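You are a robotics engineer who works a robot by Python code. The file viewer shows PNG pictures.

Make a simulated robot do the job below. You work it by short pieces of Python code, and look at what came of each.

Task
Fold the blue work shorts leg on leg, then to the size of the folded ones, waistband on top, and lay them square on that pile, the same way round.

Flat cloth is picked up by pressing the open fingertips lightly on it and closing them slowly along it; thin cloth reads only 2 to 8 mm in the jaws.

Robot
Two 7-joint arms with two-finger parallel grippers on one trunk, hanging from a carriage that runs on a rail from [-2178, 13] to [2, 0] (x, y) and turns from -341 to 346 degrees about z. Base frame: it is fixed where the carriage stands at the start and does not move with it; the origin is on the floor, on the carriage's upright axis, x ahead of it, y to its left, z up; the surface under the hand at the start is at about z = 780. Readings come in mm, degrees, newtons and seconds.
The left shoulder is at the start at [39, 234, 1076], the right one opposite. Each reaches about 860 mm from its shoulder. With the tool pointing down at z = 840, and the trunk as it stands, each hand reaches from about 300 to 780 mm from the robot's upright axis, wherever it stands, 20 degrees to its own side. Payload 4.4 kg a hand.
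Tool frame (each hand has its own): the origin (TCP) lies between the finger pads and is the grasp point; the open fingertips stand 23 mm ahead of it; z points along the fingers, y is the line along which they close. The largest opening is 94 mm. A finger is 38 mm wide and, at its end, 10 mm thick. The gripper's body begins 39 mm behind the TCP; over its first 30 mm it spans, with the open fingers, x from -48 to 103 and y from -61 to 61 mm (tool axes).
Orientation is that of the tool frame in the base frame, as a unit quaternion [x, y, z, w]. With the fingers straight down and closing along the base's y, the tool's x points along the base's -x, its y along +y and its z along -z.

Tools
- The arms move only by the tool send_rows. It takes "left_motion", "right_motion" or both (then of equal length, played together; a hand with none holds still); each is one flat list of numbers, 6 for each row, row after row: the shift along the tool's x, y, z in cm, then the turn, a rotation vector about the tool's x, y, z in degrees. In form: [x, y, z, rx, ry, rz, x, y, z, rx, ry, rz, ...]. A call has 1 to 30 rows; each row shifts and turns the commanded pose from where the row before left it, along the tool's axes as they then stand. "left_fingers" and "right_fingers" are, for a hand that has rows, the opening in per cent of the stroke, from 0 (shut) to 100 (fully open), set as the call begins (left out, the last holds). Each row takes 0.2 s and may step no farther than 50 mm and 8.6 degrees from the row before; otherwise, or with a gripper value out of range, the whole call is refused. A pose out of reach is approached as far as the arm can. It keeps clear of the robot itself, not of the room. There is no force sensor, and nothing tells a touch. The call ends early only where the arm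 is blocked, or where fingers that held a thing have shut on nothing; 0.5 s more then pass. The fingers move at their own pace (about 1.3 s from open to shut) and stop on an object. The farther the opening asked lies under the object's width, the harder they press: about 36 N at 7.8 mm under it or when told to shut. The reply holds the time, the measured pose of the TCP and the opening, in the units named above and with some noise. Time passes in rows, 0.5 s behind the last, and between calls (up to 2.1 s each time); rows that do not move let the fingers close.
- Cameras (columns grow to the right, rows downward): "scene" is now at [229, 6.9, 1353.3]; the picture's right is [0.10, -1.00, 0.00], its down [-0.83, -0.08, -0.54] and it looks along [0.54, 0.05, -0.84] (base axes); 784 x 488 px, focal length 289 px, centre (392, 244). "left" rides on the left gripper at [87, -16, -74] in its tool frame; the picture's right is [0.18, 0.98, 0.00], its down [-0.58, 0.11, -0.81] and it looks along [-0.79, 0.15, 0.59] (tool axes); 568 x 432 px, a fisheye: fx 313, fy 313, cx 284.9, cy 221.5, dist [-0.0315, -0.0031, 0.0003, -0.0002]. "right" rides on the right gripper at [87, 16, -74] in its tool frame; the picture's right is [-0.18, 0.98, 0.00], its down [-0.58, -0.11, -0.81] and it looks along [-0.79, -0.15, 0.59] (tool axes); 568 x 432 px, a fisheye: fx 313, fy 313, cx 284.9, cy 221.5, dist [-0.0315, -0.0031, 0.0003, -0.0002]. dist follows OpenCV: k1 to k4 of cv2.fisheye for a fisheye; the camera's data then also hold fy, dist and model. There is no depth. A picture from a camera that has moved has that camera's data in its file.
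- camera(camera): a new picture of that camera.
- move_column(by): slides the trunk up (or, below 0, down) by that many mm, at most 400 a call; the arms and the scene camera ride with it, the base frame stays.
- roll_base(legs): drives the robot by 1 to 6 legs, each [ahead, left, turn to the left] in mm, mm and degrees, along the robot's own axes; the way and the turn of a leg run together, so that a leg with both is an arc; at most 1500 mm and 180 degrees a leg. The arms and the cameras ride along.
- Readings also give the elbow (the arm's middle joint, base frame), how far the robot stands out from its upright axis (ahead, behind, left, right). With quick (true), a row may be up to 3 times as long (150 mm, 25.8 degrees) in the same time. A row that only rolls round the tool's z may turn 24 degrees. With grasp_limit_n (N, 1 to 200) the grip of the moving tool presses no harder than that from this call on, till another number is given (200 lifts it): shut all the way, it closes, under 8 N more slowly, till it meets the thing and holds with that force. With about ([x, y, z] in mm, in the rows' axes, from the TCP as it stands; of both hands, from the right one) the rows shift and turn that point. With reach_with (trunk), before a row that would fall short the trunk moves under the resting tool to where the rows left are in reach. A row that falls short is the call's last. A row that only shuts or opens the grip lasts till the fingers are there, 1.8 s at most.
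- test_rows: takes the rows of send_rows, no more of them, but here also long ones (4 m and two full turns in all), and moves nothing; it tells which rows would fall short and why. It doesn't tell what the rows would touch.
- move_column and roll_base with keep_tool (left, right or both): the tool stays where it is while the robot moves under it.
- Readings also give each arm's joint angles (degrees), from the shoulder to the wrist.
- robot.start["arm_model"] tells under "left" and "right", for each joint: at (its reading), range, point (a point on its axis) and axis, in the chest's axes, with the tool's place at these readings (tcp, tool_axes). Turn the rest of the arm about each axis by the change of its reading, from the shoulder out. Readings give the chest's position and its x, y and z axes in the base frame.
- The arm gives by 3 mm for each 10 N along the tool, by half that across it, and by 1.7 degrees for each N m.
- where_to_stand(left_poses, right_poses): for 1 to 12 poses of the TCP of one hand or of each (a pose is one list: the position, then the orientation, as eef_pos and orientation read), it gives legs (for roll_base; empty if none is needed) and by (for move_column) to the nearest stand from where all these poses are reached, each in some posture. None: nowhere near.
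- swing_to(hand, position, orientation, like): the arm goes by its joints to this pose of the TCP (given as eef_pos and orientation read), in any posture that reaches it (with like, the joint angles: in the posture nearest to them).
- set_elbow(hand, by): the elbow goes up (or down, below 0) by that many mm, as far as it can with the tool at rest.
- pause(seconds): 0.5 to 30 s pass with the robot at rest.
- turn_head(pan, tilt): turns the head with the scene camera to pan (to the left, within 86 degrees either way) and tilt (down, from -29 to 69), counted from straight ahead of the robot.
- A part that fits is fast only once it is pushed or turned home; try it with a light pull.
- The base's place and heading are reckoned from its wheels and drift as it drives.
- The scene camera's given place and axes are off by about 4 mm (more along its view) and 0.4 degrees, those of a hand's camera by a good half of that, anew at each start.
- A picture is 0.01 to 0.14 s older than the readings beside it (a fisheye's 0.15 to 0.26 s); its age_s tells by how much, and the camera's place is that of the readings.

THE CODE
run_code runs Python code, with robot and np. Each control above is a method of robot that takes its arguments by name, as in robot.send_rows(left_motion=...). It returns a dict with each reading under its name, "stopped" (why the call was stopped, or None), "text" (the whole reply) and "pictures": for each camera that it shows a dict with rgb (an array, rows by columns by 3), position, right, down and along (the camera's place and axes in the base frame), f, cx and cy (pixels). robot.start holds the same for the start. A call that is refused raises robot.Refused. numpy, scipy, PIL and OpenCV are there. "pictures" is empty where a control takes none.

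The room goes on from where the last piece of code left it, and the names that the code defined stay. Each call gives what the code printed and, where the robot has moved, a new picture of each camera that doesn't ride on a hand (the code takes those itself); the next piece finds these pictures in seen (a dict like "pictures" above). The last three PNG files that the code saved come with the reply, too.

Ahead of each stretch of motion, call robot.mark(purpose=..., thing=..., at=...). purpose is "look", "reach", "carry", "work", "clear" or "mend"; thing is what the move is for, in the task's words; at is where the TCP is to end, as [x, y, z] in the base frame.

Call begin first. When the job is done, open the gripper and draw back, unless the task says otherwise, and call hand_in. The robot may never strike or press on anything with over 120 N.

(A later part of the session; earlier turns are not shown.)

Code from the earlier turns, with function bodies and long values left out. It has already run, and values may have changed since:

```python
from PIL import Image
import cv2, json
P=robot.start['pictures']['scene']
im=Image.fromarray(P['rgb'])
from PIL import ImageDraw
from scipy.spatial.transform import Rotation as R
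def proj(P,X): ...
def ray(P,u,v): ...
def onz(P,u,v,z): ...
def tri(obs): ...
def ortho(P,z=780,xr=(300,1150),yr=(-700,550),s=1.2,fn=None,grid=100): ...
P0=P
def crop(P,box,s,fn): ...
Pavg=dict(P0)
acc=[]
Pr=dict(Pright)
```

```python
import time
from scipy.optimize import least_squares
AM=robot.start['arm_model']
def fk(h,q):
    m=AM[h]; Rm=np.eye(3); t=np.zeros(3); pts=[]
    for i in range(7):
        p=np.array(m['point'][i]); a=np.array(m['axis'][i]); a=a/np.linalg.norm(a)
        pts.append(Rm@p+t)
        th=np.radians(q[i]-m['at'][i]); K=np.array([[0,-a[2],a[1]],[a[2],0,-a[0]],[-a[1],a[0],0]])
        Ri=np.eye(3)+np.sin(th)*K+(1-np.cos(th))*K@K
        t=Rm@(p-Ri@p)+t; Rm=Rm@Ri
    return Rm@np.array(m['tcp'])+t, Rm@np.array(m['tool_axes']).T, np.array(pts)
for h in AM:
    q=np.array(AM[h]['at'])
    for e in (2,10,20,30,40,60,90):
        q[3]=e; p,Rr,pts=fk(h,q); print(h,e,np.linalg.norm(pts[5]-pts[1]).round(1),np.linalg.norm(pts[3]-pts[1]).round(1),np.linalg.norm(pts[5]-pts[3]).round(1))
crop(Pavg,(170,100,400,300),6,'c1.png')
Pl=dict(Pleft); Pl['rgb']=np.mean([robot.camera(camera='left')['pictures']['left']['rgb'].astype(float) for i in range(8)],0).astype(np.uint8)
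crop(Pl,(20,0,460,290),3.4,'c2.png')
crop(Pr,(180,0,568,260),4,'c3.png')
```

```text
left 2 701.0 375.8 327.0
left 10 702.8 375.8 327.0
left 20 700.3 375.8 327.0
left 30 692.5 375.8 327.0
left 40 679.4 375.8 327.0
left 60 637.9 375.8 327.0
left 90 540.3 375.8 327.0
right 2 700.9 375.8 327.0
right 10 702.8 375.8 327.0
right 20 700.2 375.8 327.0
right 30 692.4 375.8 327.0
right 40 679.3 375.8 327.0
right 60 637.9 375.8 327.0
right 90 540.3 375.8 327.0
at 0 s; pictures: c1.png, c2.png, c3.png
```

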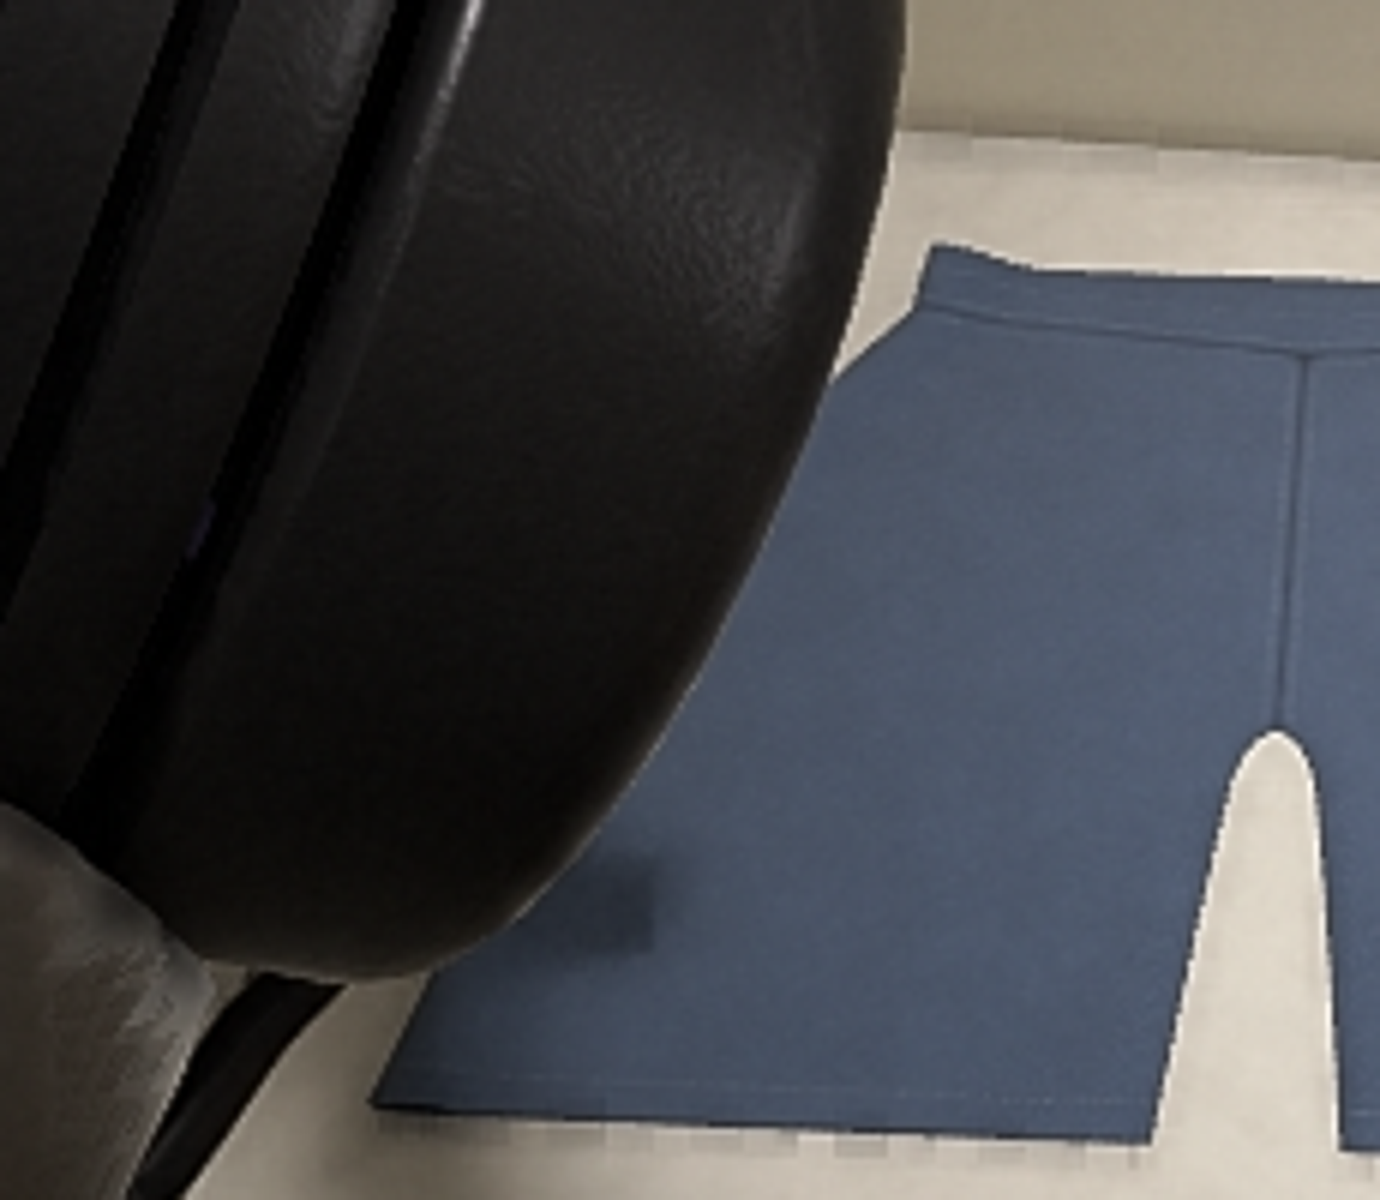

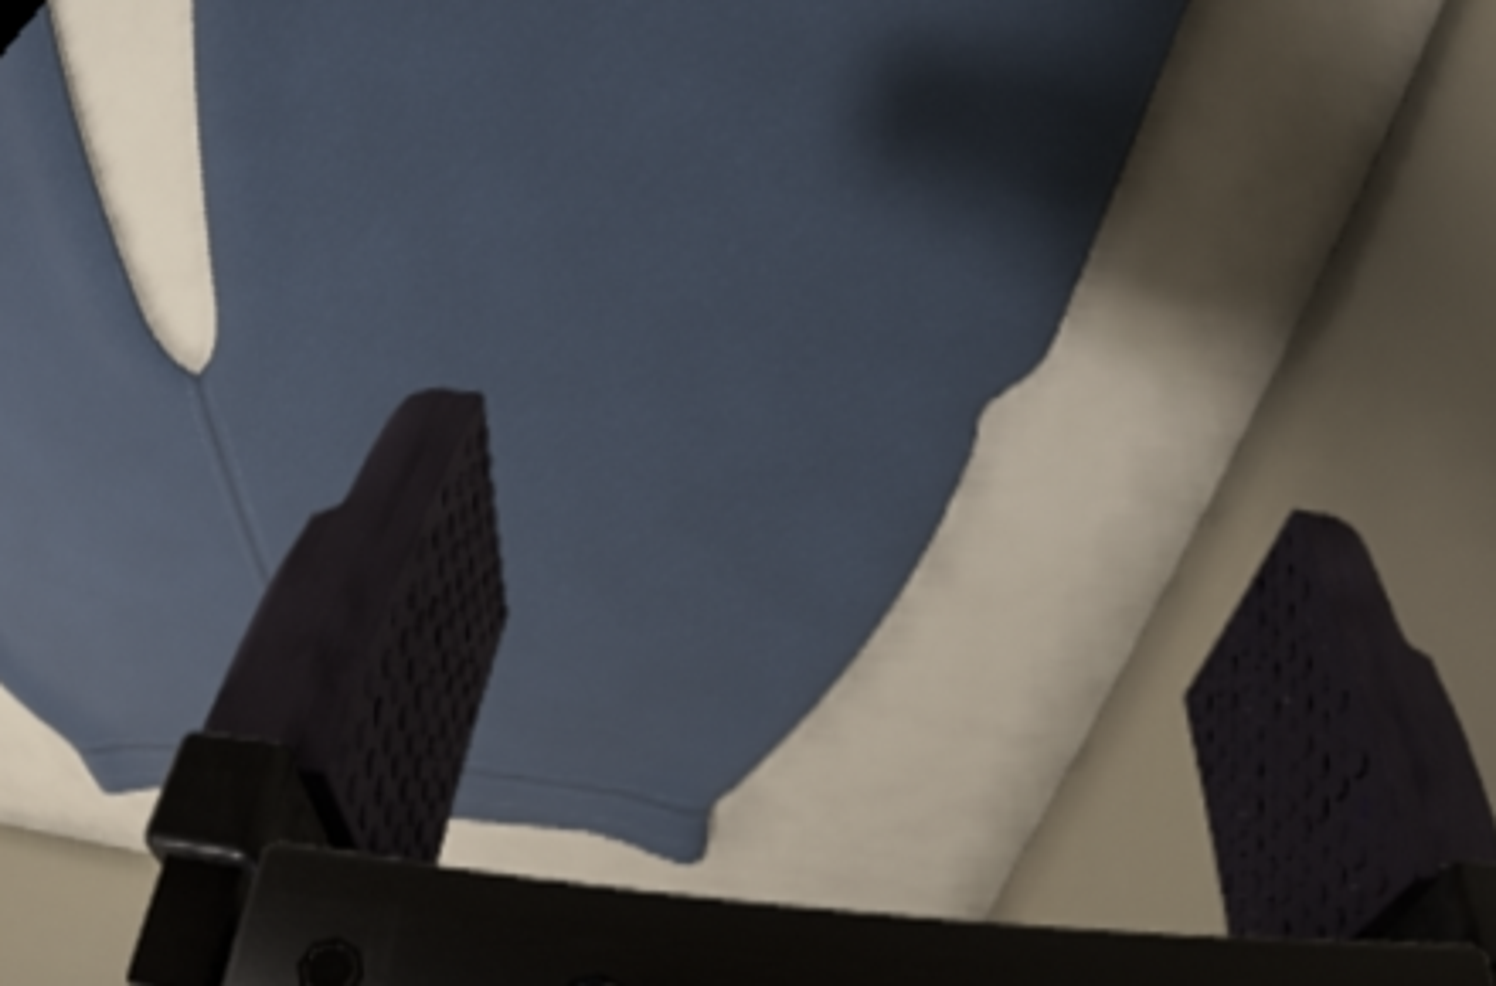

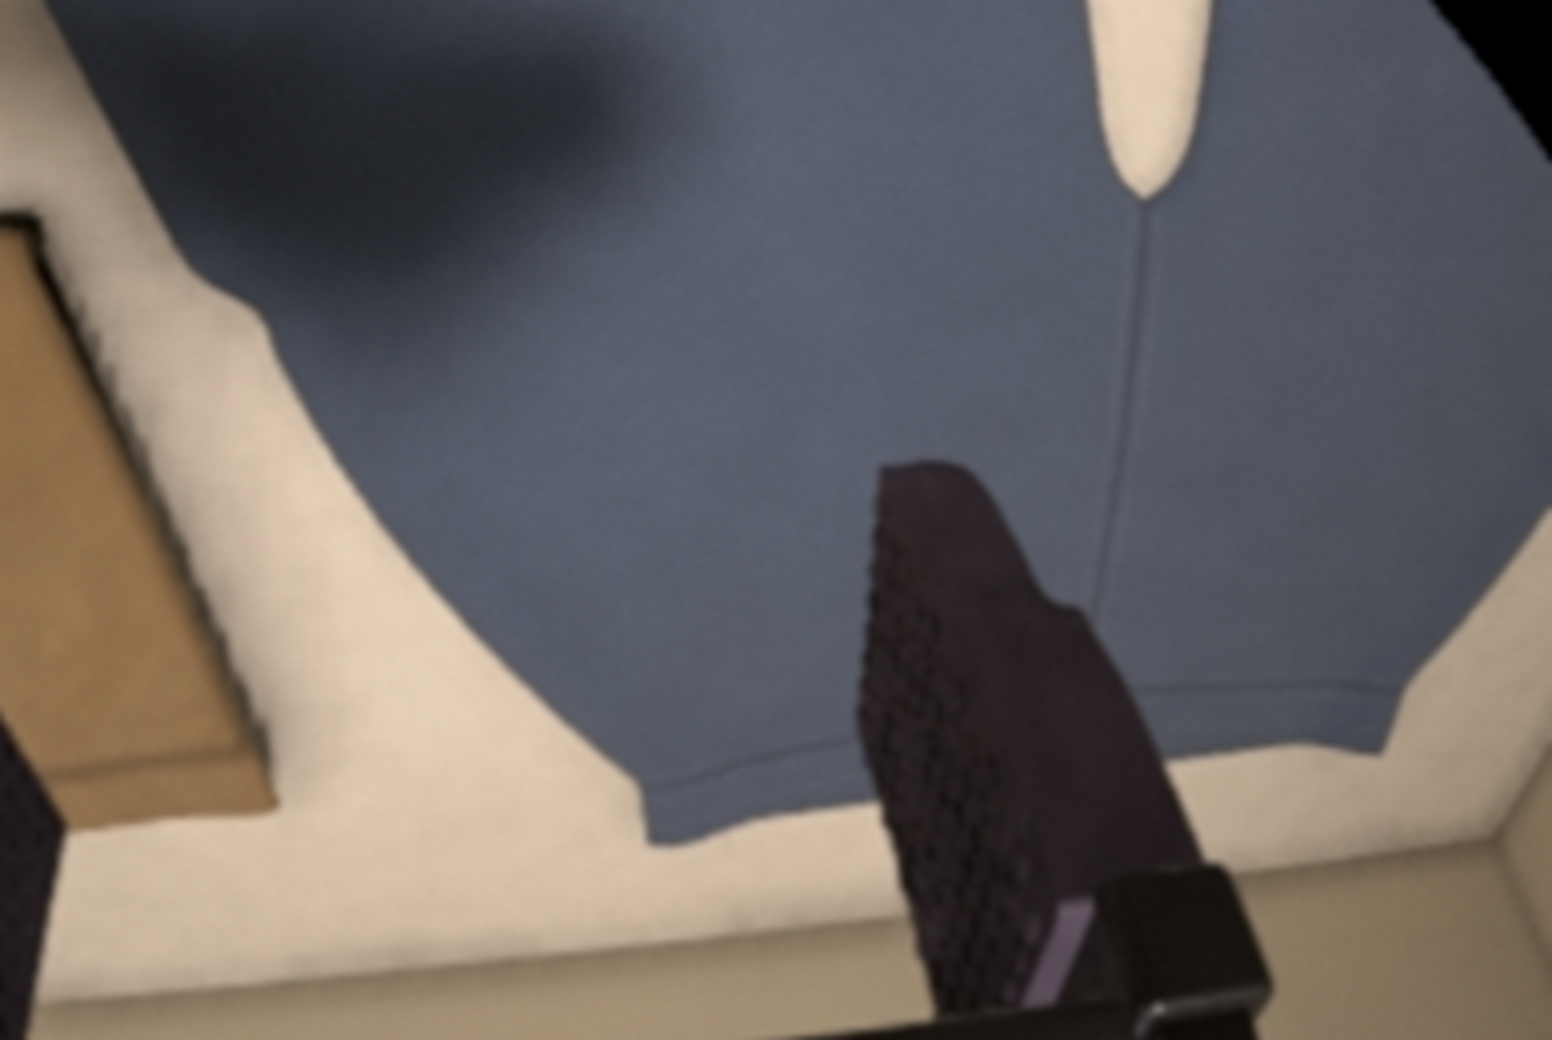

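```python
def pose(r,h): return np.array(r[h+'_eef_pos'],float), R.from_quat(r[h+'_orientation']).as_matrix()
pr,Rr=pose(robot.start,'right')
box=(465,95,595,190); s=10
im=crop(Pavg,box,s,'c1.png'); d=ImageDraw.Draw(im)
for sy in (1,-1):
    for x in (19,-19):
        for y in (47,57):
            u=(proj(P0,pr+Rr@np.array([x,sy*y,23]))-box[:2])*s
            d.ellipse([u[0]-4,u[1]-4,u[0]+4,u[1]+4],outline='red')
im.save('c1.png')
for h,PP in (('left',Pl),('right',Pr)):
    p_,R_=pose(robot.start,h); box=(100,90,470,230); s=4
    im=crop(PP,box,s,'x.png'); d=ImageDraw.Draw(im)
    for sy in (1,-1):
        for x in (19,-19):
            for y in (47,57):
                u=(proj(PP,p_+R_@np.array([x,sy*y,23]))+0.5-box[:2])*s
                d.ellipse([u[0]-4,u[1]-4,u[0]+4,u[1]+4],outline='red')
    im.save('c_'+h+'.png')
```

```text
at 0 s; pictures: c_left.png, x.png, c_right.png
```

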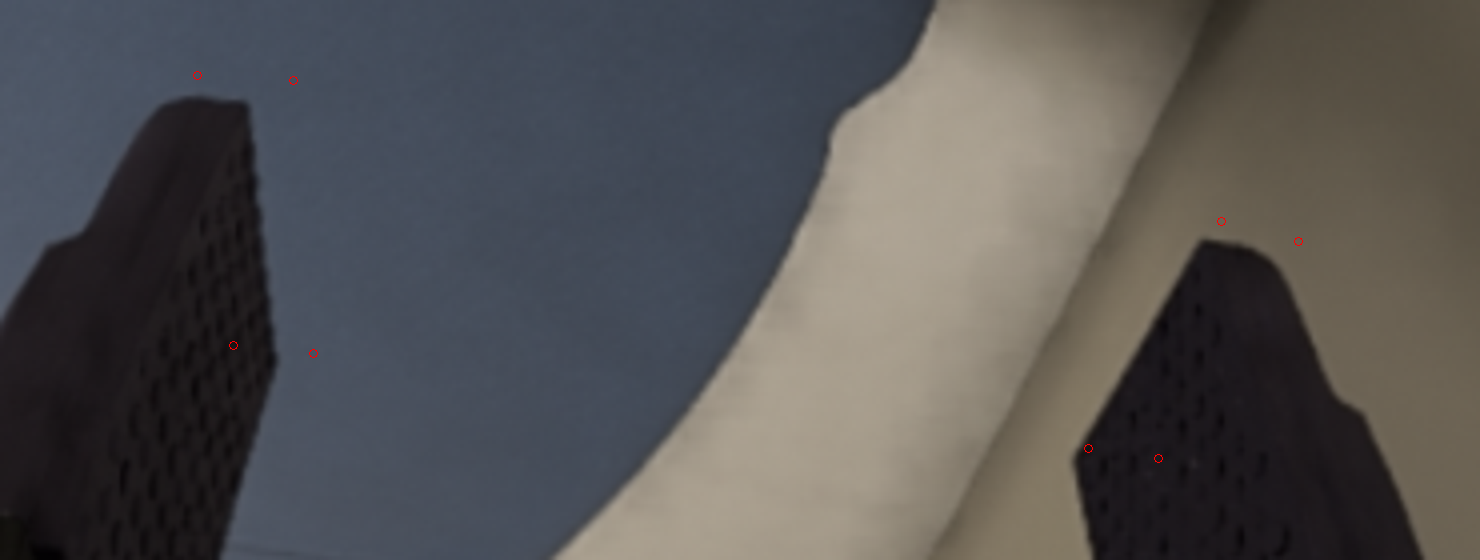

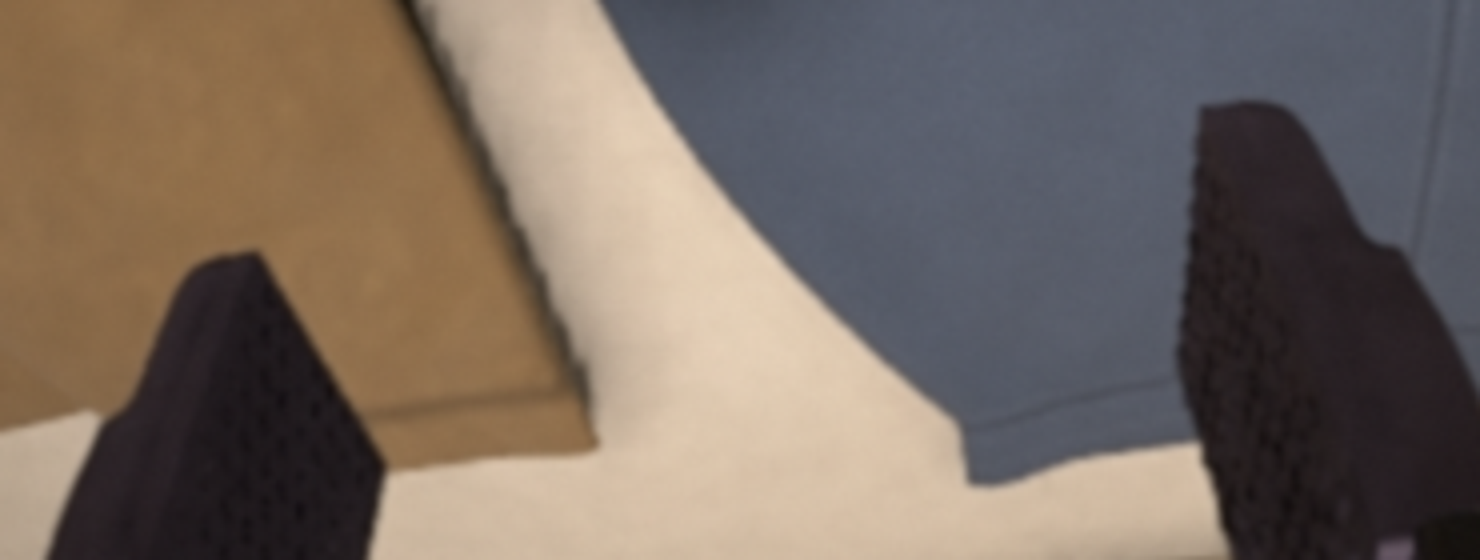

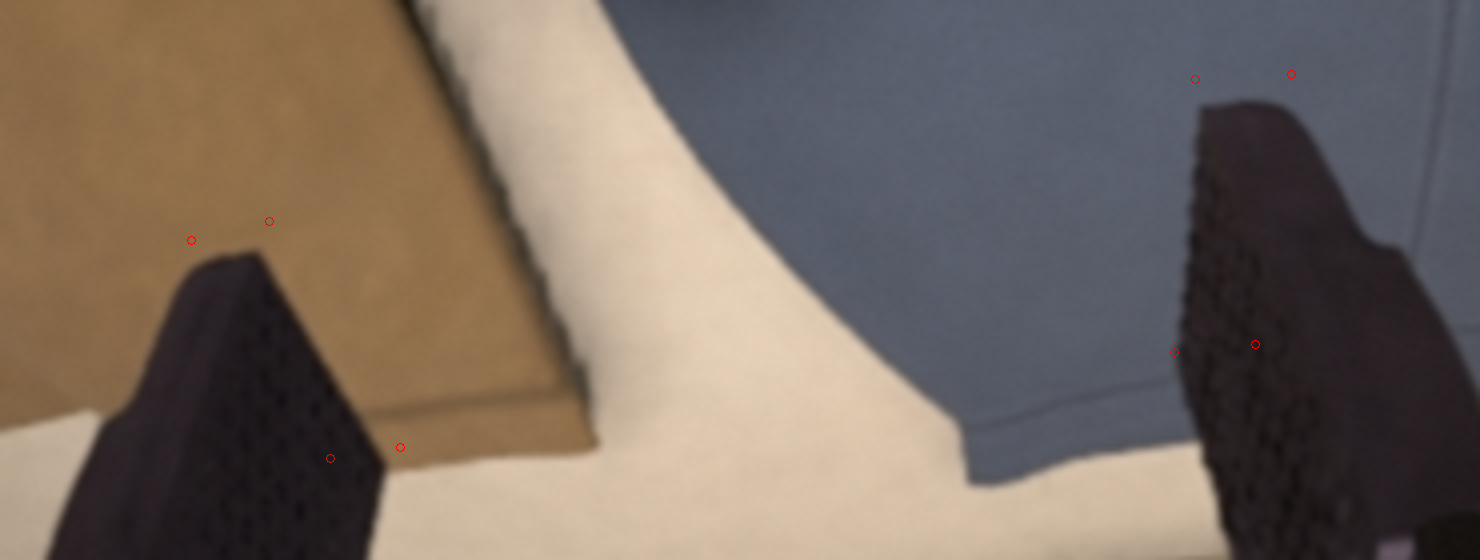

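View /workdir/runs/start0/c1.png

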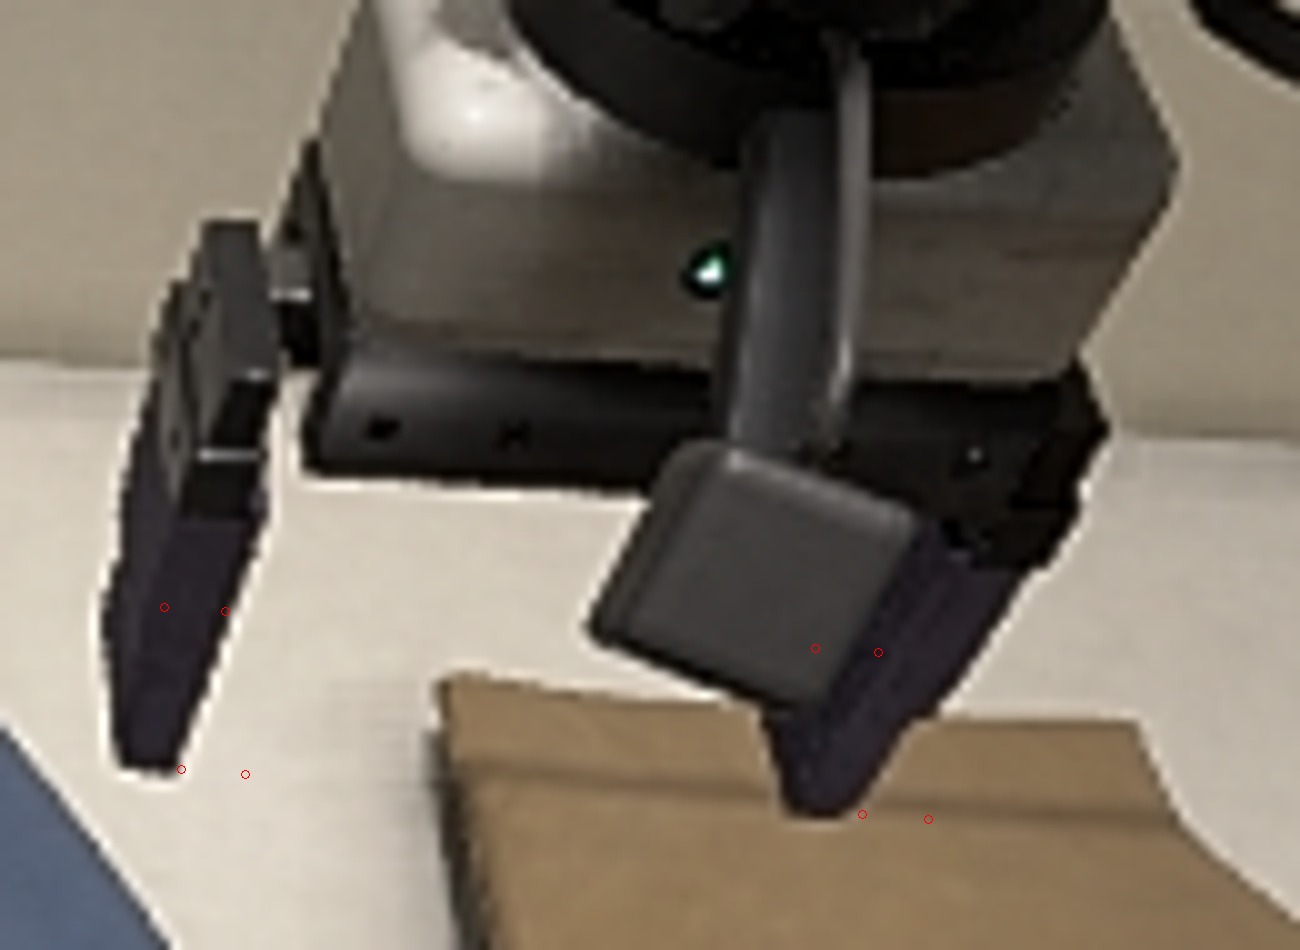

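```python
CAL={'scene':np.zeros(6),'left':np.zeros(6),'right':np.zeros(6)}
def corr(P,c):
    Q=dict(P); M=np.stack([P['right'],P['down'],P['along']],1)
    U,_,Vt=np.linalg.svd(M); M=U@Vt
    Q['position']=P['position']+M@c[:3]; M2=M@R.from_rotvec(np.radians(c[3:])).as_matrix()
    Q['right'],Q['down'],Q['along']=M2.T; return Q
VIEWS={'s0':('scene',Pavg),'l0':('left',Pl),'r0':('right',Pr)}
OBS={ # edge-based pixel coordinates
'crotch':{'s0':(382.8,221.7),'l0':(78.5,110.6),'r0':(466.0,49.8)},
'notchRo':{'s0':(505.1,232.3),'r0':(227.5,67.5)},
'notchRi':{'s0':(497.8,225.4),'r0':(245.5,78.5)},
'wbL':{'s0':(322.7,151.3),'l0':(229.4,237.1),'r0':(531.3,172.8)},
'wbR':{'s0':(454.2,155.4),'l0':(43.5,221.2),'r0':(340,196.3)},
'wcL':{'s0':(325.5,140.5),'l0':(227,253),'r0':(525.7,188.6)},
'tanNR':{'s0':(648.9,251.6),'r0':(36.7,119.7)},
'grnNR':{'s0':(645.6,258.8),'r0':(38.3,107.8)},
'tanFL':{'s0':(509.4,162.5),'r0':(250,201.3)},
'tanHem':{'s0':(631.9,194.1),'r0':(84.7,193.8)},
}
ZP={'crotch':(783,4),'notchRo':(783,4),'notchRi':(783,4),'tanNR':(805,10),'grnNR':(790,8),'tanFL':(810,10),'tanHem':(800,10)}
pl_,Rl_=pose(robot.start,'left')
FT=[('l0',pl_,Rl_,1,-1,(162,115.75)),('l0',pl_,Rl_,-1,-1,(169.25,180)),('l0',pl_,Rl_,1,1,(400.75,150)),('l0',pl_,Rl_,-1,1,(368.5,204.25)),
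('r0',pr,Rr,1,-1,(165,152.5)),('r0',pr,Rr,-1,-1,(196.5,206.25)),('r0',pr,Rr,1,1,(400,116.25)),('r0',pr,Rr,-1,1,(394.25,178.75)),
('s0',pr,Rr,1,1,(483,172.5)),('s0',pr,Rr,1,-1,(543.5,176.2))]
def ba(verbose=True):
    names=list(OBS); cams=['scene','left','right']
    X0=[]
    for n in names:
        v,uv=list(OBS[n].items())[0]; X0.append(onz(VIEWS[v][1],*uv,785))
    x0=np.r_[np.zeros(18),18,48,23,np.ravel(X0)]
    def res(x):
        C={c:x[6*i:6*i+6] for i,c in enumerate(cams)}; a,b,zt=x[18:21]; X=x[21:].reshape(-1,3); out=[]
        V={k:corr(P,C[c]) for k,(c,P) in VIEWS.items()}
        off=lambda v:(0 if VIEWS[v][0]=='scene' else 0.25)
        for i,n in enumerate(names):
            for v,uv in OBS[n].items(): out+=list((proj(V[v],X[i])+off(v)-uv)/0.6)
            if n in ZP: out.append((X[i,2]-ZP[n][0])/ZP[n][1])
        for v,p_,R_,sx,sy,uv in FT: out+=list((proj(V[v],p_+R_@np.array([sx*a,sy*b,zt]))+off(v)-uv)/0.8)
        out+=list(C['scene']/[4,4,6,.5,.5,.5])+list(C['left']/[2,2,3,.3,.3,.3])+list(C['right']/[2,2,3,.3,.3,.3])+[(a-18.5)/1,(b-47.5)/1,(zt-23)/0.7]
        return np.array(out)
    s=least_squares(res,x0,loss='soft_l1'); x=s.x
    for i,c in enumerate(cams): CAL[c]=x[6*i:6*i+6]
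    cov=np.sqrt(np.diag(np.linalg.inv(s.jac.T@s.jac)))
    PT={n:x[21+3*i:24+3*i] for i,n in enumerate(names)}
    if verbose:
        print('rms',np.sqrt(np.mean(s.fun**2)).round(2),'max',np.abs(s.fun).max().round(1),'finger',x[18:21].round(1))
        for c in cams: print(c,CAL[c].round(2))
        for i,n in enumerate(names): print(n,PT[n].round(1),cov[21+3*i:24+3*i].round(1))
    return PT
PT=ba()
S=corr(Pavg,CAL['scene'])
for n,uv in dict(hemLo=(232,284.2),hemLi=(362,290.5),hemRi=(393.5,291.6),hemRo=(526.3,296.4),seamtop=(387.6,159.6),waistmid=(388,146.2),tabNR=(754,385),tabFR=(624.5,141.5),tabN=(182,327)).items(): print(n,onz(S,*uv,782).round(1))
Lc=corr(Pl,CAL['left'])
for uv in [(20+985/3.4,915/3.4),(20+1275/3.4,365/3.4),(20+1440/3.4,10/3.4)]: print('wall',onz(Lc,*uv,780).round(1))
ortho(S,z=783,fn='o_s.png')
```

```text
rms 0.57 max 2.1 finger [18.  47.8 22.6]
scene [ 3.26  0.42 -6.19  0.01  0.54  0.11]
left [ 2.9  -1.33  1.09  0.03  0.02  0.25]
right [ 0.6  -1.9  -0.12 -0.05 -0.03  0.07]
crotch [664.5  62.1 781. ] [1.9 1.3 2.2]
notchRo [ 659.5 -240.5  782. ] [2.3 1.7 3.6]
notchRi [ 680.  -223.5  782.1] [2.5 1.6 3.7]
wbL [907.  270.7 784. ] [4.4 1.9 3.5]
wbR [ 927.7 -123.7  782.8] [4.6 1.9 3.8]
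wcL [945.8 268.4 792.6] [4.5 2.  3.4]
tanNR [ 619.7 -549.7  804.8] [3.  5.9 4.9]
grnNR [ 607.2 -546.8  791.3] [2.7 5.4 4.6]
tanFL [ 878.8 -268.7  810.6] [10.9  4.3  9.2]
tanHem [ 803.6 -580.5  797.8] [6.5 8.5 6.7]
hemLo [461.7 370.2 782. ]
hemLi [473.6  86.8 782. ]
hemRi [477.4  19.  782. ]
hemRo [ 493.  -264.5  782. ]
seamtop [891.9  73.  782. ]
waistmid [951.9  77.8 782. ]
tabNR [ 356.4 -650.9  782. ]
tabFR [1047.5 -654.4  782. ]
tabN [362.  432.7 782. ]
wall [1002.6  435.5  780. ]
wall [614.4 440.  780. ]
wall [476.6 442.4 780. ]
at 0 s; pictures: o_s.png
```

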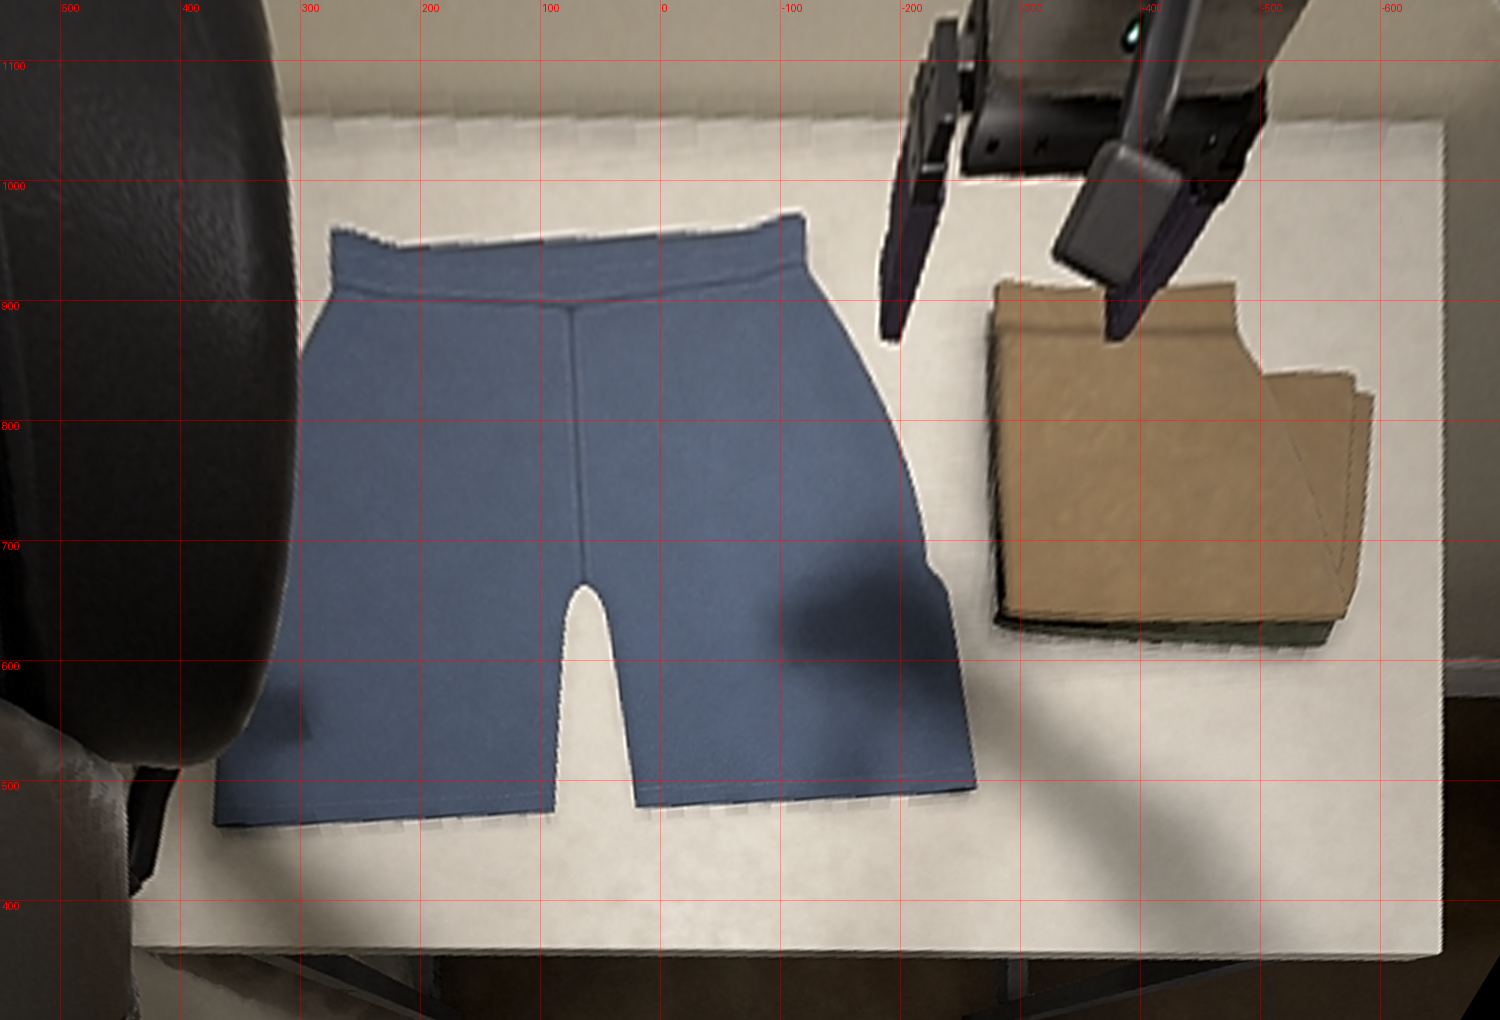

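```python
R0=np.diag([-1.,1,-1])
def Rz(a): return R.from_euler('z',a,degrees=True).as_matrix()
def ori(yaw=0,tilt=0,tdir=0):
    ax=np.array([np.sin(np.radians(tdir)),-np.cos(np.radians(tdir)),0])
    return R.from_rotvec(ax*np.radians(tilt)).as_matrix()@Rz(yaw)@R0
print(ori(0,30,0)[:,2],ori(0,30,90)[:,2])
def P7(p,M): return [float(v) for v in list(p)+list(R.from_matrix(M).as_quat())]
def ik(h,p,M,psi,zc=1076,q0=None,elb=None,w=0.02):
    m=AM[h]; lo,hi=np.array(m['range']).T; lo=lo.copy(); lo[3]=12
    pc=Rz(-psi)@(np.array(p,float)-[0,0,zc]); Mc=Rz(-psi)@M
    if q0 is None: q0=np.array(m['at'])
    def res(q):
        a,B,pts=fk(h,q); r=[a-pc,R.from_matrix(B@Mc.T).as_rotvec()*200,w*(q-q0)]
        return np.concatenate(r)
    s=least_squares(res,np.clip(q0,lo+.1,hi-.1),bounds=(lo,hi))
    a,B,pts=fk(h,s.x); W=pts@Rz(psi).T+[0,0,zc]
    return s.x,np.linalg.norm(s.fun[:6]),W[3],W[5]
for psi in (0,5,10,15,18,22):
    for tilt,yaw,td in ((0,0,0),(0,90,0),(15,45,45),(30,45,45)):
        q,e,el,wr=ik('right',(487,340,803),ori(yaw,tilt,td),psi)
        print('R',psi,tilt,yaw,q.round(),round(e,1),el.round())
for psi in (-20,-25,-30,-40):
    for tilt in (10,20,30):
        q,e,el,wr=ik('left',(895,248,808),ori(0,tilt,0),psi,q0=np.array([80,10,90,30,80,80,100.]))
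        print('L',psi,tilt,q.round(),round(e,1),el.round())
print(robot.where_to_stand(right_poses=[P7((487,340,803),ori(0))]))
print(robot.where_to_stand(left_poses=[P7((895,248,808),ori(0,20,0))]))
print(robot.where_to_stand(left_poses=[P7((895,248,808),ori(0,25,0))],right_poses=[P7((570,90,900),ori(0,40,70))]))
print(robot.where_to_stand(left_poses=[P7((487,340,803),ori(0))],right_poses=[P7((895,248,808),ori(20,25,20))]))
```

```text
[ 0.5        0.        -0.8660254] [ 3.06161700e-17  5.00000000e-01 -8.66025404e-01]
R 0 0 0 [  75.  -23.  -90.   54. -106.   74. -102.] 72.2 [362. -59. 991.]
R 0 0 90 [  82.  -23. -100.   61. -103.   68. -172.] 88.1 [ 368.  -60. 1022.]
R 0 15 45 [  73.  -23.  -90.   57. -116.   67. -143.] 44.7 [359. -59. 981.]
R 0 30 45 [  71.  -23.  -90.   59. -129.   61. -137.] 19.7 [354. -59. 966.]
R 5 0 0 [  76.  -23.  -90.   49. -104.   77. -103.] 47.5 [367. -27. 998.]
R 5 0 90 [  85.  -23. -104.   57.  -97.   69. -172.] 69.9 [ 374.  -28. 1037.]
R 5 15 45 [  75.  -23.  -90.   51. -114.   70. -143.] 19.5 [365. -28. 989.]
R 5 30 45 [  82.  -23. -105.   57. -113.   55. -129.] 0.0 [ 374.  -30. 1022.]
R 10 0 0 [  77.  -23.  -90.   42. -102.   81. -104.] 23.5 [ 369.    5. 1003.]
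R 10 0 90 [  88.  -22. -109.   55.  -90.   68. -172.] 57.1 [ 382.   -2. 1052.]
R 10 15 45 [  83.  -22. -103.   49.  -98.   66. -141.] 0.0 [ 378.    0. 1027.]
R 10 30 45 [  82.  -16. -104.   63. -116.   57. -124.] 0.0 [ 399.  -33. 1022.]
R 15 0 0 [  78.  -23.  -91.   35.  -99.   83. -106.] 0.7 [ 368.   37. 1008.]
R 15 0 90 [  87.  -16. -108.   57.  -90.   70. -172.] 46.4 [ 404.    2. 1050.]
R 15 15 45 [  84.  -15. -103.   56. -100.   66. -135.] 0.0 [ 407.   -5. 1030.]
R 15 30 45 [  83.   -9. -103.   69. -119.   59. -120.] 0.0 [ 424.  -35. 1022.]
R 18 0 0 [  83.  -18. -101.   42.  -88.   79. -102.] 0.0 [ 392.   33. 1026.]
R 18 0 90 [  87.  -13. -107.   59.  -90.   71. -172.] 40.0 [ 417.    5. 1050.]
R 18 15 45 [  84.  -10. -102.   61. -101.   67. -132.] 0.0 [ 423.   -7. 1031.]
R 18 30 45 [  82.   -5. -103.   72. -121.   60. -118.] 0.0 [ 438.  -35. 1021.]
R 22 0 0 [  83.  -11. -101.   50.  -89.   79.  -97.] 0.0 [ 419.   26. 1028.]
R 22 0 90 [  87.   -8. -106.   62.  -90.   73. -172.] 31.4 [ 435.    9. 1048.]
R 22 15 45 [  84.   -5. -102.   66. -103.   67. -128.] 0.0 [ 444.   -8. 1032.]
R 22 30 45 [  82.   -0. -102.   77. -123.   62. -115.] 0.0 [ 456.  -34. 1020.]
L -20 10 [ 81.  17.  95.  12.  93.  64. 170.] 44.3 [ 489.  222. 1018.]
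L -20 20 [ 80.  17.  97.  12.  93.  57. 169.] 24.3 [ 488.  222. 1014.]
L -20 30 [ 80.  17.  99.  12.  93.  49. 167.] 5.4 [ 487.  223. 1008.]
L -25 10 [ 81.  23.  96.  12.  92.  66. 169.] 30.9 [ 506.  217. 1018.]
L -25 20 [ 80.  23.  98.  12.  92.  59. 168.] 10.6 [ 505.  218. 1014.]
L -25 30 [ 81.  15. 103.  30.  99.  50. 153.] 0.0 [ 505.  165. 1016.]
L -30 10 [ 80.  29.  98.  12.  91.  68. 168.] 18.6 [ 522.  211. 1018.]
L -30 20 [ 80.  26. 101.  20.  93.  61. 162.] 0.1 [ 523.  189. 1017.]
L -30 30 [ 83.  16. 105.  41. 103.  51. 144.] 0.0 [ 520.  127. 1022.]
L -40 10 [ 79.  38. 101.  20.  92.  71. 161.] 0.1 [ 552.  175. 1020.]
L -40 20 [ 82.  28. 104.  43.  99.  61. 145.] 0.0 [ 551.  109. 1026.]
L -40 30 [ 84.  24. 107.  54. 109.  53. 132.] 0.0 [ 547.   79. 1031.]
{'stopped': None, 'text': 'legs: [[0.0, 0.0, 60.0]]\nby: 0.0', 'legs': [[0.0, 0.0, 60.0]], 'by': 0.0, 'pictures': {}}
{'stopped': None, 'text': 'legs: [[0.0, 0.0, -60.0]]\nby: -100.0', 'legs': [[0.0, 0.0, -60.0]], 'by': -100.0, 'pictures': {}}
{'stopped': None, 'text': 'legs: None\nby: None', 'legs': None, 'by': None, 'pictures': {}}
{'stopped': None, 'text': 'legs: None\nby: None', 'legs': None, 'by': None, 'pictures': {}}
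at 0 s; pictures: scene
```

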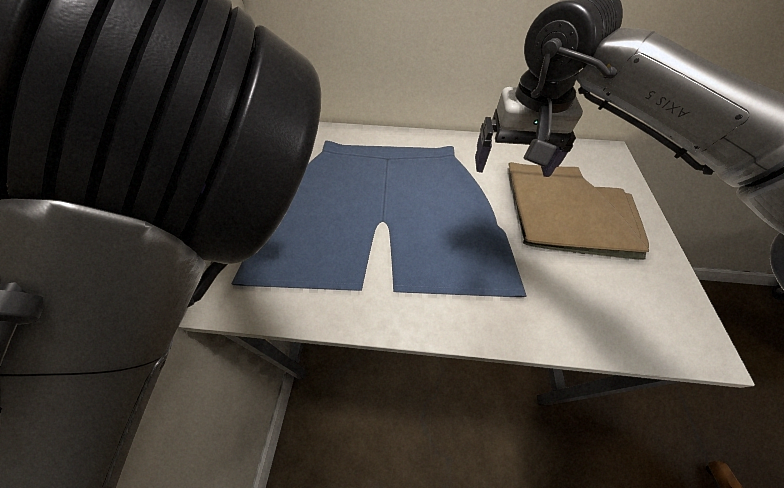

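```python
ST={h:pose(robot.start,h) for h in ('left','right')}   # commanded poses
def rel(a,b):
    (p,M),(p2,M2)=a,b
    return list(M.T@(np.asarray(p2)-p)/10)+list(np.degrees(R.from_matrix(M.T@M2).as_rotvec()))
def rows_of(a,seq):
    out=[]
    for b in seq: out+=rel(a,b); a=(np.asarray(b[0],float),b[1])
    return [float(v) for v in out]
def inpsi(p,M,dpsi,dz=0): return (Rz(-dpsi)@np.array(p,float)-[0,0,dz],Rz(-dpsi)@M)
def test(l=None,r=None,show=True):
    kw={}
    if l: kw['left_motion']=rows_of(ST['left'],l)
    if r: kw['right_motion']=rows_of(ST['right'],r)
    try: t=robot.test_rows(**kw)['text']
    except robot.Refused as e: t='REFUSED '+str(e)
    if show: print(t)
    return t
for psi in (15,20,25,30):
    print('--- psi',psi)
    test(l=[inpsi((700,250,1150),ori(0,45,0),psi)]*3, r=[inpsi((560,60,950),ori(0),psi),inpsi((487,340,850),ori(0),psi),inpsi((487,340,803),ori(0),psi)])
for psi in (-25,-30,-35,-40):
  for dz in (0,-100):
    print('--- L psi',psi,dz)
    test(l=[inpsi((800,200,900),ori(0,25,0),psi,dz),inpsi((895,248,808),ori(0,25,0),psi,dz)])
```

```text
--- psi 15
left hand would fall short: row 1, 2, 3 (row 1: the arm would meet the robot's body; short by 305.0 mm and 42.0 degrees; another posture of the arm reaches the last pose; with reach_with the robot looks for a place from which the rows are in reach)
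right hand would fall short: row 2, 3 (row 2: the arm would meet the other arm; short by 36.0 mm and 0.0 degrees; the last pose is in reach with the trunk moved by -150.0 mm; with reach_with the robot looks for a place from which the rows are in reach)
--- psi 20
left hand would fall short: row 1, 2, 3 (row 1: the arm would meet the robot's body; short by 379.0 mm and 48.0 degrees; another posture of the arm reaches the last pose; with reach_with the robot looks for a place from which the rows are in reach)
--- psi 25
left hand would fall short: row 1, 2, 3 (row 1: the arm would meet the robot's body; short by 417.0 mm and 48.0 degrees; another posture of the arm reaches the last pose; with reach_with the robot looks for a place from which the rows are in reach)
--- psi 30
left hand would fall short: row 1, 2, 3 (row 1: the arm would meet the robot's body; short by 463.0 mm and 50.0 degrees; the last pose is in reach with the trunk moved by 50.0 mm; with reach_with the robot looks for a place from which the rows are in reach)
--- L psi -25 0
every row is in reach
--- L psi -25 -100
every row is in reach
--- L psi -30 0
every row is in reach
--- L psi -30 -100
every row is in reach
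--- L psi -35 0
every row is in reach
--- L psi -35 -100
every row is in reach
--- L psi -40 0
every row is in reach
--- L psi -40 -100
every row is in reach
at 0 s; pictures: scene
```

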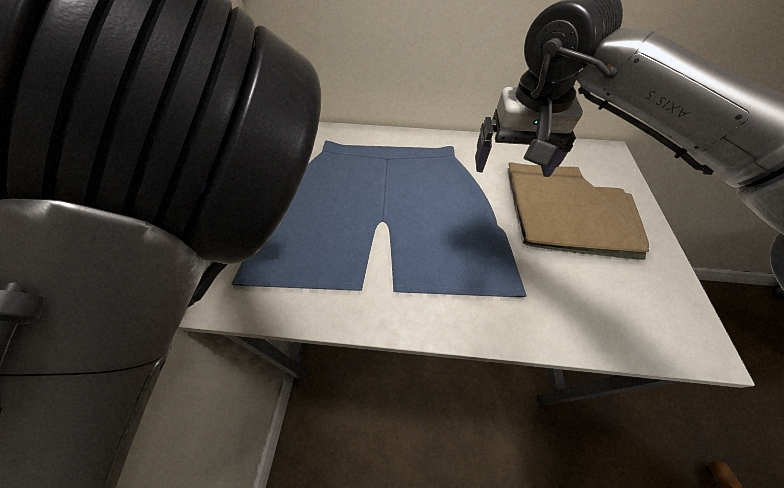

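```python
def chain(seq):
    L=[inpsi(*s[1],s[0]) for s in seq]; Rr_=[inpsi(*s[2],s[0]) for s in seq]
    return test(l=L,r=Rr_)
LA=((765,285,1140),ori(0,60,0))
def rot(p,M,a): return (Rz(a)@np.array(p,float),Rz(a)@M)
H0=((487,340,845),ori(0))
seq=[(0,((660,292,1080),ori(0,30,0)),((600,-40,950),ori(-10))),
(0,LA,rot(*H0,-20)),
(10,LA,rot(*H0,-10)),
(20,LA,H0),
(20,LA,((487,340,803),ori(0))),
(20,LA,((500,300,850),ori(0,10,80))),
(20,LA,((540,210,870),ori(0,30,70))),
(20,LA,((585,120,850),ori(0,50,60))),
(5,LA,((585,120,850),ori(0,50,60))),
(-10,LA,((585,120,850),ori(0,50,60))),
(-25,LA,((585,120,850),ori(0,50,60))),
(-25,((850,262,900),ori(-5,30,0)),((585,120,850),ori(0,50,60))),
(-25,((872,260,807),ori(-5,20,-5)),((585,120,850),ori(0,50,60))),
(-25,((875,200,900),ori(0,25,0)),((540,60,950),ori(0,45,70))),
(-25,((880,70,970),ori(0,35,0)),((500,-60,980),ori(0,40,80))),
(-25,((885,-30,920),ori(5,45,0)),((505,-160,920),ori(5,40,90))),
(-25,((890,-115,825),ori(10,55,-10)),((515,-235,825),ori(5,40,90))),
]
chain(seq)
```

```text
left hand would fall short: row 4, 5, 6, 7, 8, 9, 16, 17 (row 4: joint 2, 3 at its end (1 is at the shoulder); short by 83.0 mm and 5.0 degrees; the last pose is in reach with the trunk moved by -50.0 mm; with reach_with the robot looks for a place from which the rows are in reach)
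at 0 s; pictures: scene
```

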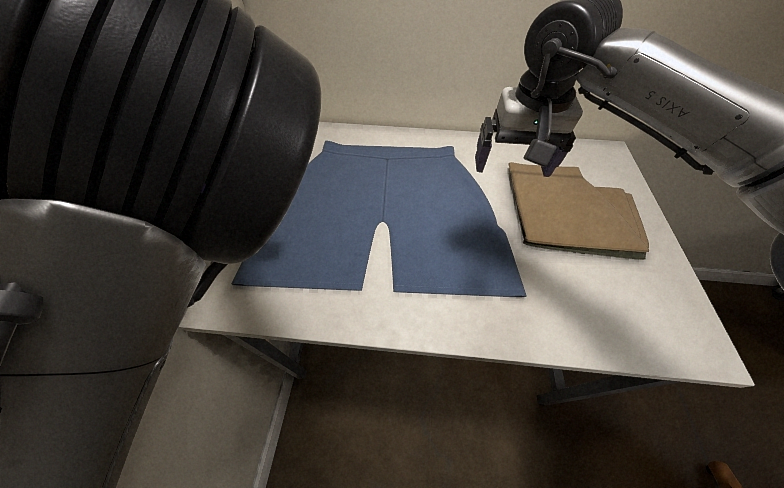

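```python
LA=((770,305,1140),ori(-90,55,0))
for ry in (0,):
  seq=[(0,((640,270,1070),ori(-45,25,0)),((600,-40,950),ori(-10))),
  (0,LA,rot(*H0,-20)),
  (10,LA,rot(*H0,-10)),
  (20,LA,H0),
  (20,LA,((487,340,803),ori(0))),
  (20,LA,((500,300,850),ori(0,10,80))),
  (20,LA,((540,210,870),ori(0,30,70))),
  (20,LA,((585,120,850),ori(-10,50,60))),
  (5,LA,((585,120,850),ori(-10,50,60))),
  (-10,LA,((585,120,850),ori(-10,50,60))),
  (-25,LA,((585,120,850),ori(-10,50,60))),
  (-25,((850,262,900),ori(-170,30,0)),((585,120,850),ori(-10,50,60))),
  (-25,((872,260,807),ori(-190,20,-10)),((585,120,850),ori(-10,50,60))),
  (-25,((860,190,920),ori(-180,20,10)),((540,60,950),ori(0,45,70))),
  (-42,rot((860,190,920),ori(-180,20,10),-17),rot((540,60,950),ori(0,45,70),-17)),
  (-42,((890,-115,825),ori(-165,28,10)),((515,-235,825),ori(5,40,90))),
  ]
  chain(seq)
q=np.array(AM['right']['at'])
for s in seq:
    q,e,el,wr=ik('right',*s[2],s[0],q0=q); print('R',s[0],q.round(),round(e,1),el.round(),wr.round())
q=np.array(AM['left']['at'])
for s in seq:
    q,e,el,wr=ik('left',*s[1],s[0],q0=q); print('L',s[0],q.round(),round(e,1),el.round(),wr.round())
```

```text
right hand would fall short: row 16 (row 16: joint 7 at its end (1 is at the shoulder); short by 16.0 mm and 2.0 degrees; another posture of the arm reaches the last pose; with reach_with the robot looks for a place from which the rows are in reach)
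R 0 [  97.   15.  -95.   75.  -83.   88. -111.] 0.0 [ 407. -304. 1117.] [ 600.  -40. 1112.]
R 0 [ 87. -13. -99.  49. -87.  82. -98.] 0.0 [ 397. -118. 1052.] [ 574.  153. 1007.]
R 10 [ 87. -13. -99.  49. -87.  82. -98.] 0.0 [ 411.  -47. 1052.] [ 539.  250. 1007.]
R 20 [ 87. -13. -99.  49. -87.  82. -98.] 0.0 [ 413.   25. 1052.] [ 487.  340. 1007.]
R 20 [  83.  -14. -101.   46.  -88.   79.  -99.] 0.0 [ 406.   29. 1028.] [487. 340. 965.]
R 20 [ 87.   0. -97.  69. -91.  72. -91.] 0.0 [ 458.  -50. 1054.] [ 495.  272. 1010.]
R 20 [  85.   22.  -94.   94. -108.   57.  -84.] 0.0 [ 492. -191. 1045.] [ 512.  134. 1010.]
R 20 [  72.   40.  -86.  105. -134.   43.  -71.] 0.0 [ 468. -308.  984.] [523.  12. 954.]
R 5 [  75.   20.  -89.   91. -124.   39.  -83.] 0.0 [ 419. -296.  984.] [523.  12. 954.]
R -10 [  75.    0.  -89.   75. -111.   37. -101.] 0.0 [ 361. -270.  981.] [523.  12. 954.]
R -25 [  72.  -20.  -86.   57. -100.   40. -123.] 0.0 [ 298. -224.  971.] [523.  12. 954.]
R -25 [  72.  -20.  -86.   57. -100.   40. -123.] 0.0 [ 298. -224.  971.] [523.  12. 954.]
R -25 [  72.  -20.  -86.   57. -100.   40. -123.] 0.0 [ 298. -224.  971.] [523.  12. 954.]
R -25 [  81.   -9.  -81.   76.  -90.   54. -125.] 0.0 [ 302. -304. 1025.] [ 501.  -48. 1064.]
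R -42 [  81.   -9.  -81.   76.  -90.   54. -125.] 0.0 [ 200. -379. 1025.] [ 465. -192. 1064.]
R -42 [  66.   -9.  -63.   51.  -90.   88. -172.] 9.8 [ 182. -364.  937.] [ 507. -335.  953.]
L 0 [138. -20. 147.  87.  57.  47.  92.] 0.0 [ 300.  121. 1322.] [ 572.  270. 1217.]
L 0 [130. -11. 147.  66.  77.  30.  34.] 0.0 [ 341.  182. 1295.] [ 637.  305. 1233.]
L 10 [123. -18. 145.  50.  73.  35.  47.] 0.0 [ 329.  196. 1250.] [ 637.  305. 1233.]
L 20 [109. -20. 136.  18.  64.  43.  71.] 0.1 [ 319.  254. 1175.] [ 637.  305. 1233.]
L 20 [109. -19. 136.  18.  64.  43.  71.] 0.0 [ 320.  255. 1174.] [ 637.  305. 1233.]
L 20 [109. -19. 136.  18.  64.  43.  71.] 0.0 [ 320.  255. 1174.] [ 637.  305. 1233.]
L 20 [109. -19. 136.  18.  64.  43.  71.] 0.0 [ 320.  255. 1174.] [ 637.  305. 1233.]
L 20 [109. -19. 136.  18.  64.  43.  71.] 0.0 [ 320.  255. 1174.] [ 637.  305. 1233.]
L 5 [126. -15. 145.  59.  77.  33.  40.] 0.0 [ 336.  184. 1272.] [ 637.  305. 1233.]
L -10 [136.  -4. 143.  78.  85.  28.  21.] 0.0 [ 355.  169. 1327.] [ 637.  305. 1233.]
L -25 [144.   7. 132.  91.  93.  27.   5.] 0.0 [ 375.  160. 1364.] [ 637.  305. 1233.]
L -25 [108.  12. 134.  60.  68.  38. -33.] 0.0 [ 495.  139. 1170.] [ 769.  262. 1040.]
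L -25 [ 88.  22. 133.  26.  62.  54. -32.] 0.0 [ 510.  200. 1045.] [817. 270. 959.]
L -25 [102.   7. 124.  45.  59.  55. -20.] 0.0 [ 494.  104. 1138.] [ 805.  180. 1072.]
L -42 [102.   7. 124.  45.  59.  55. -20.] 0.0 [ 503.  -45. 1138.] [ 823.  -63. 1072.]
L -42 [ 86.   7. 115.  28.  57.  49.  30.] 0.0 [ 507.  -46. 1039.] [ 815. -128.  968.]
at 0 s; pictures: scene
```

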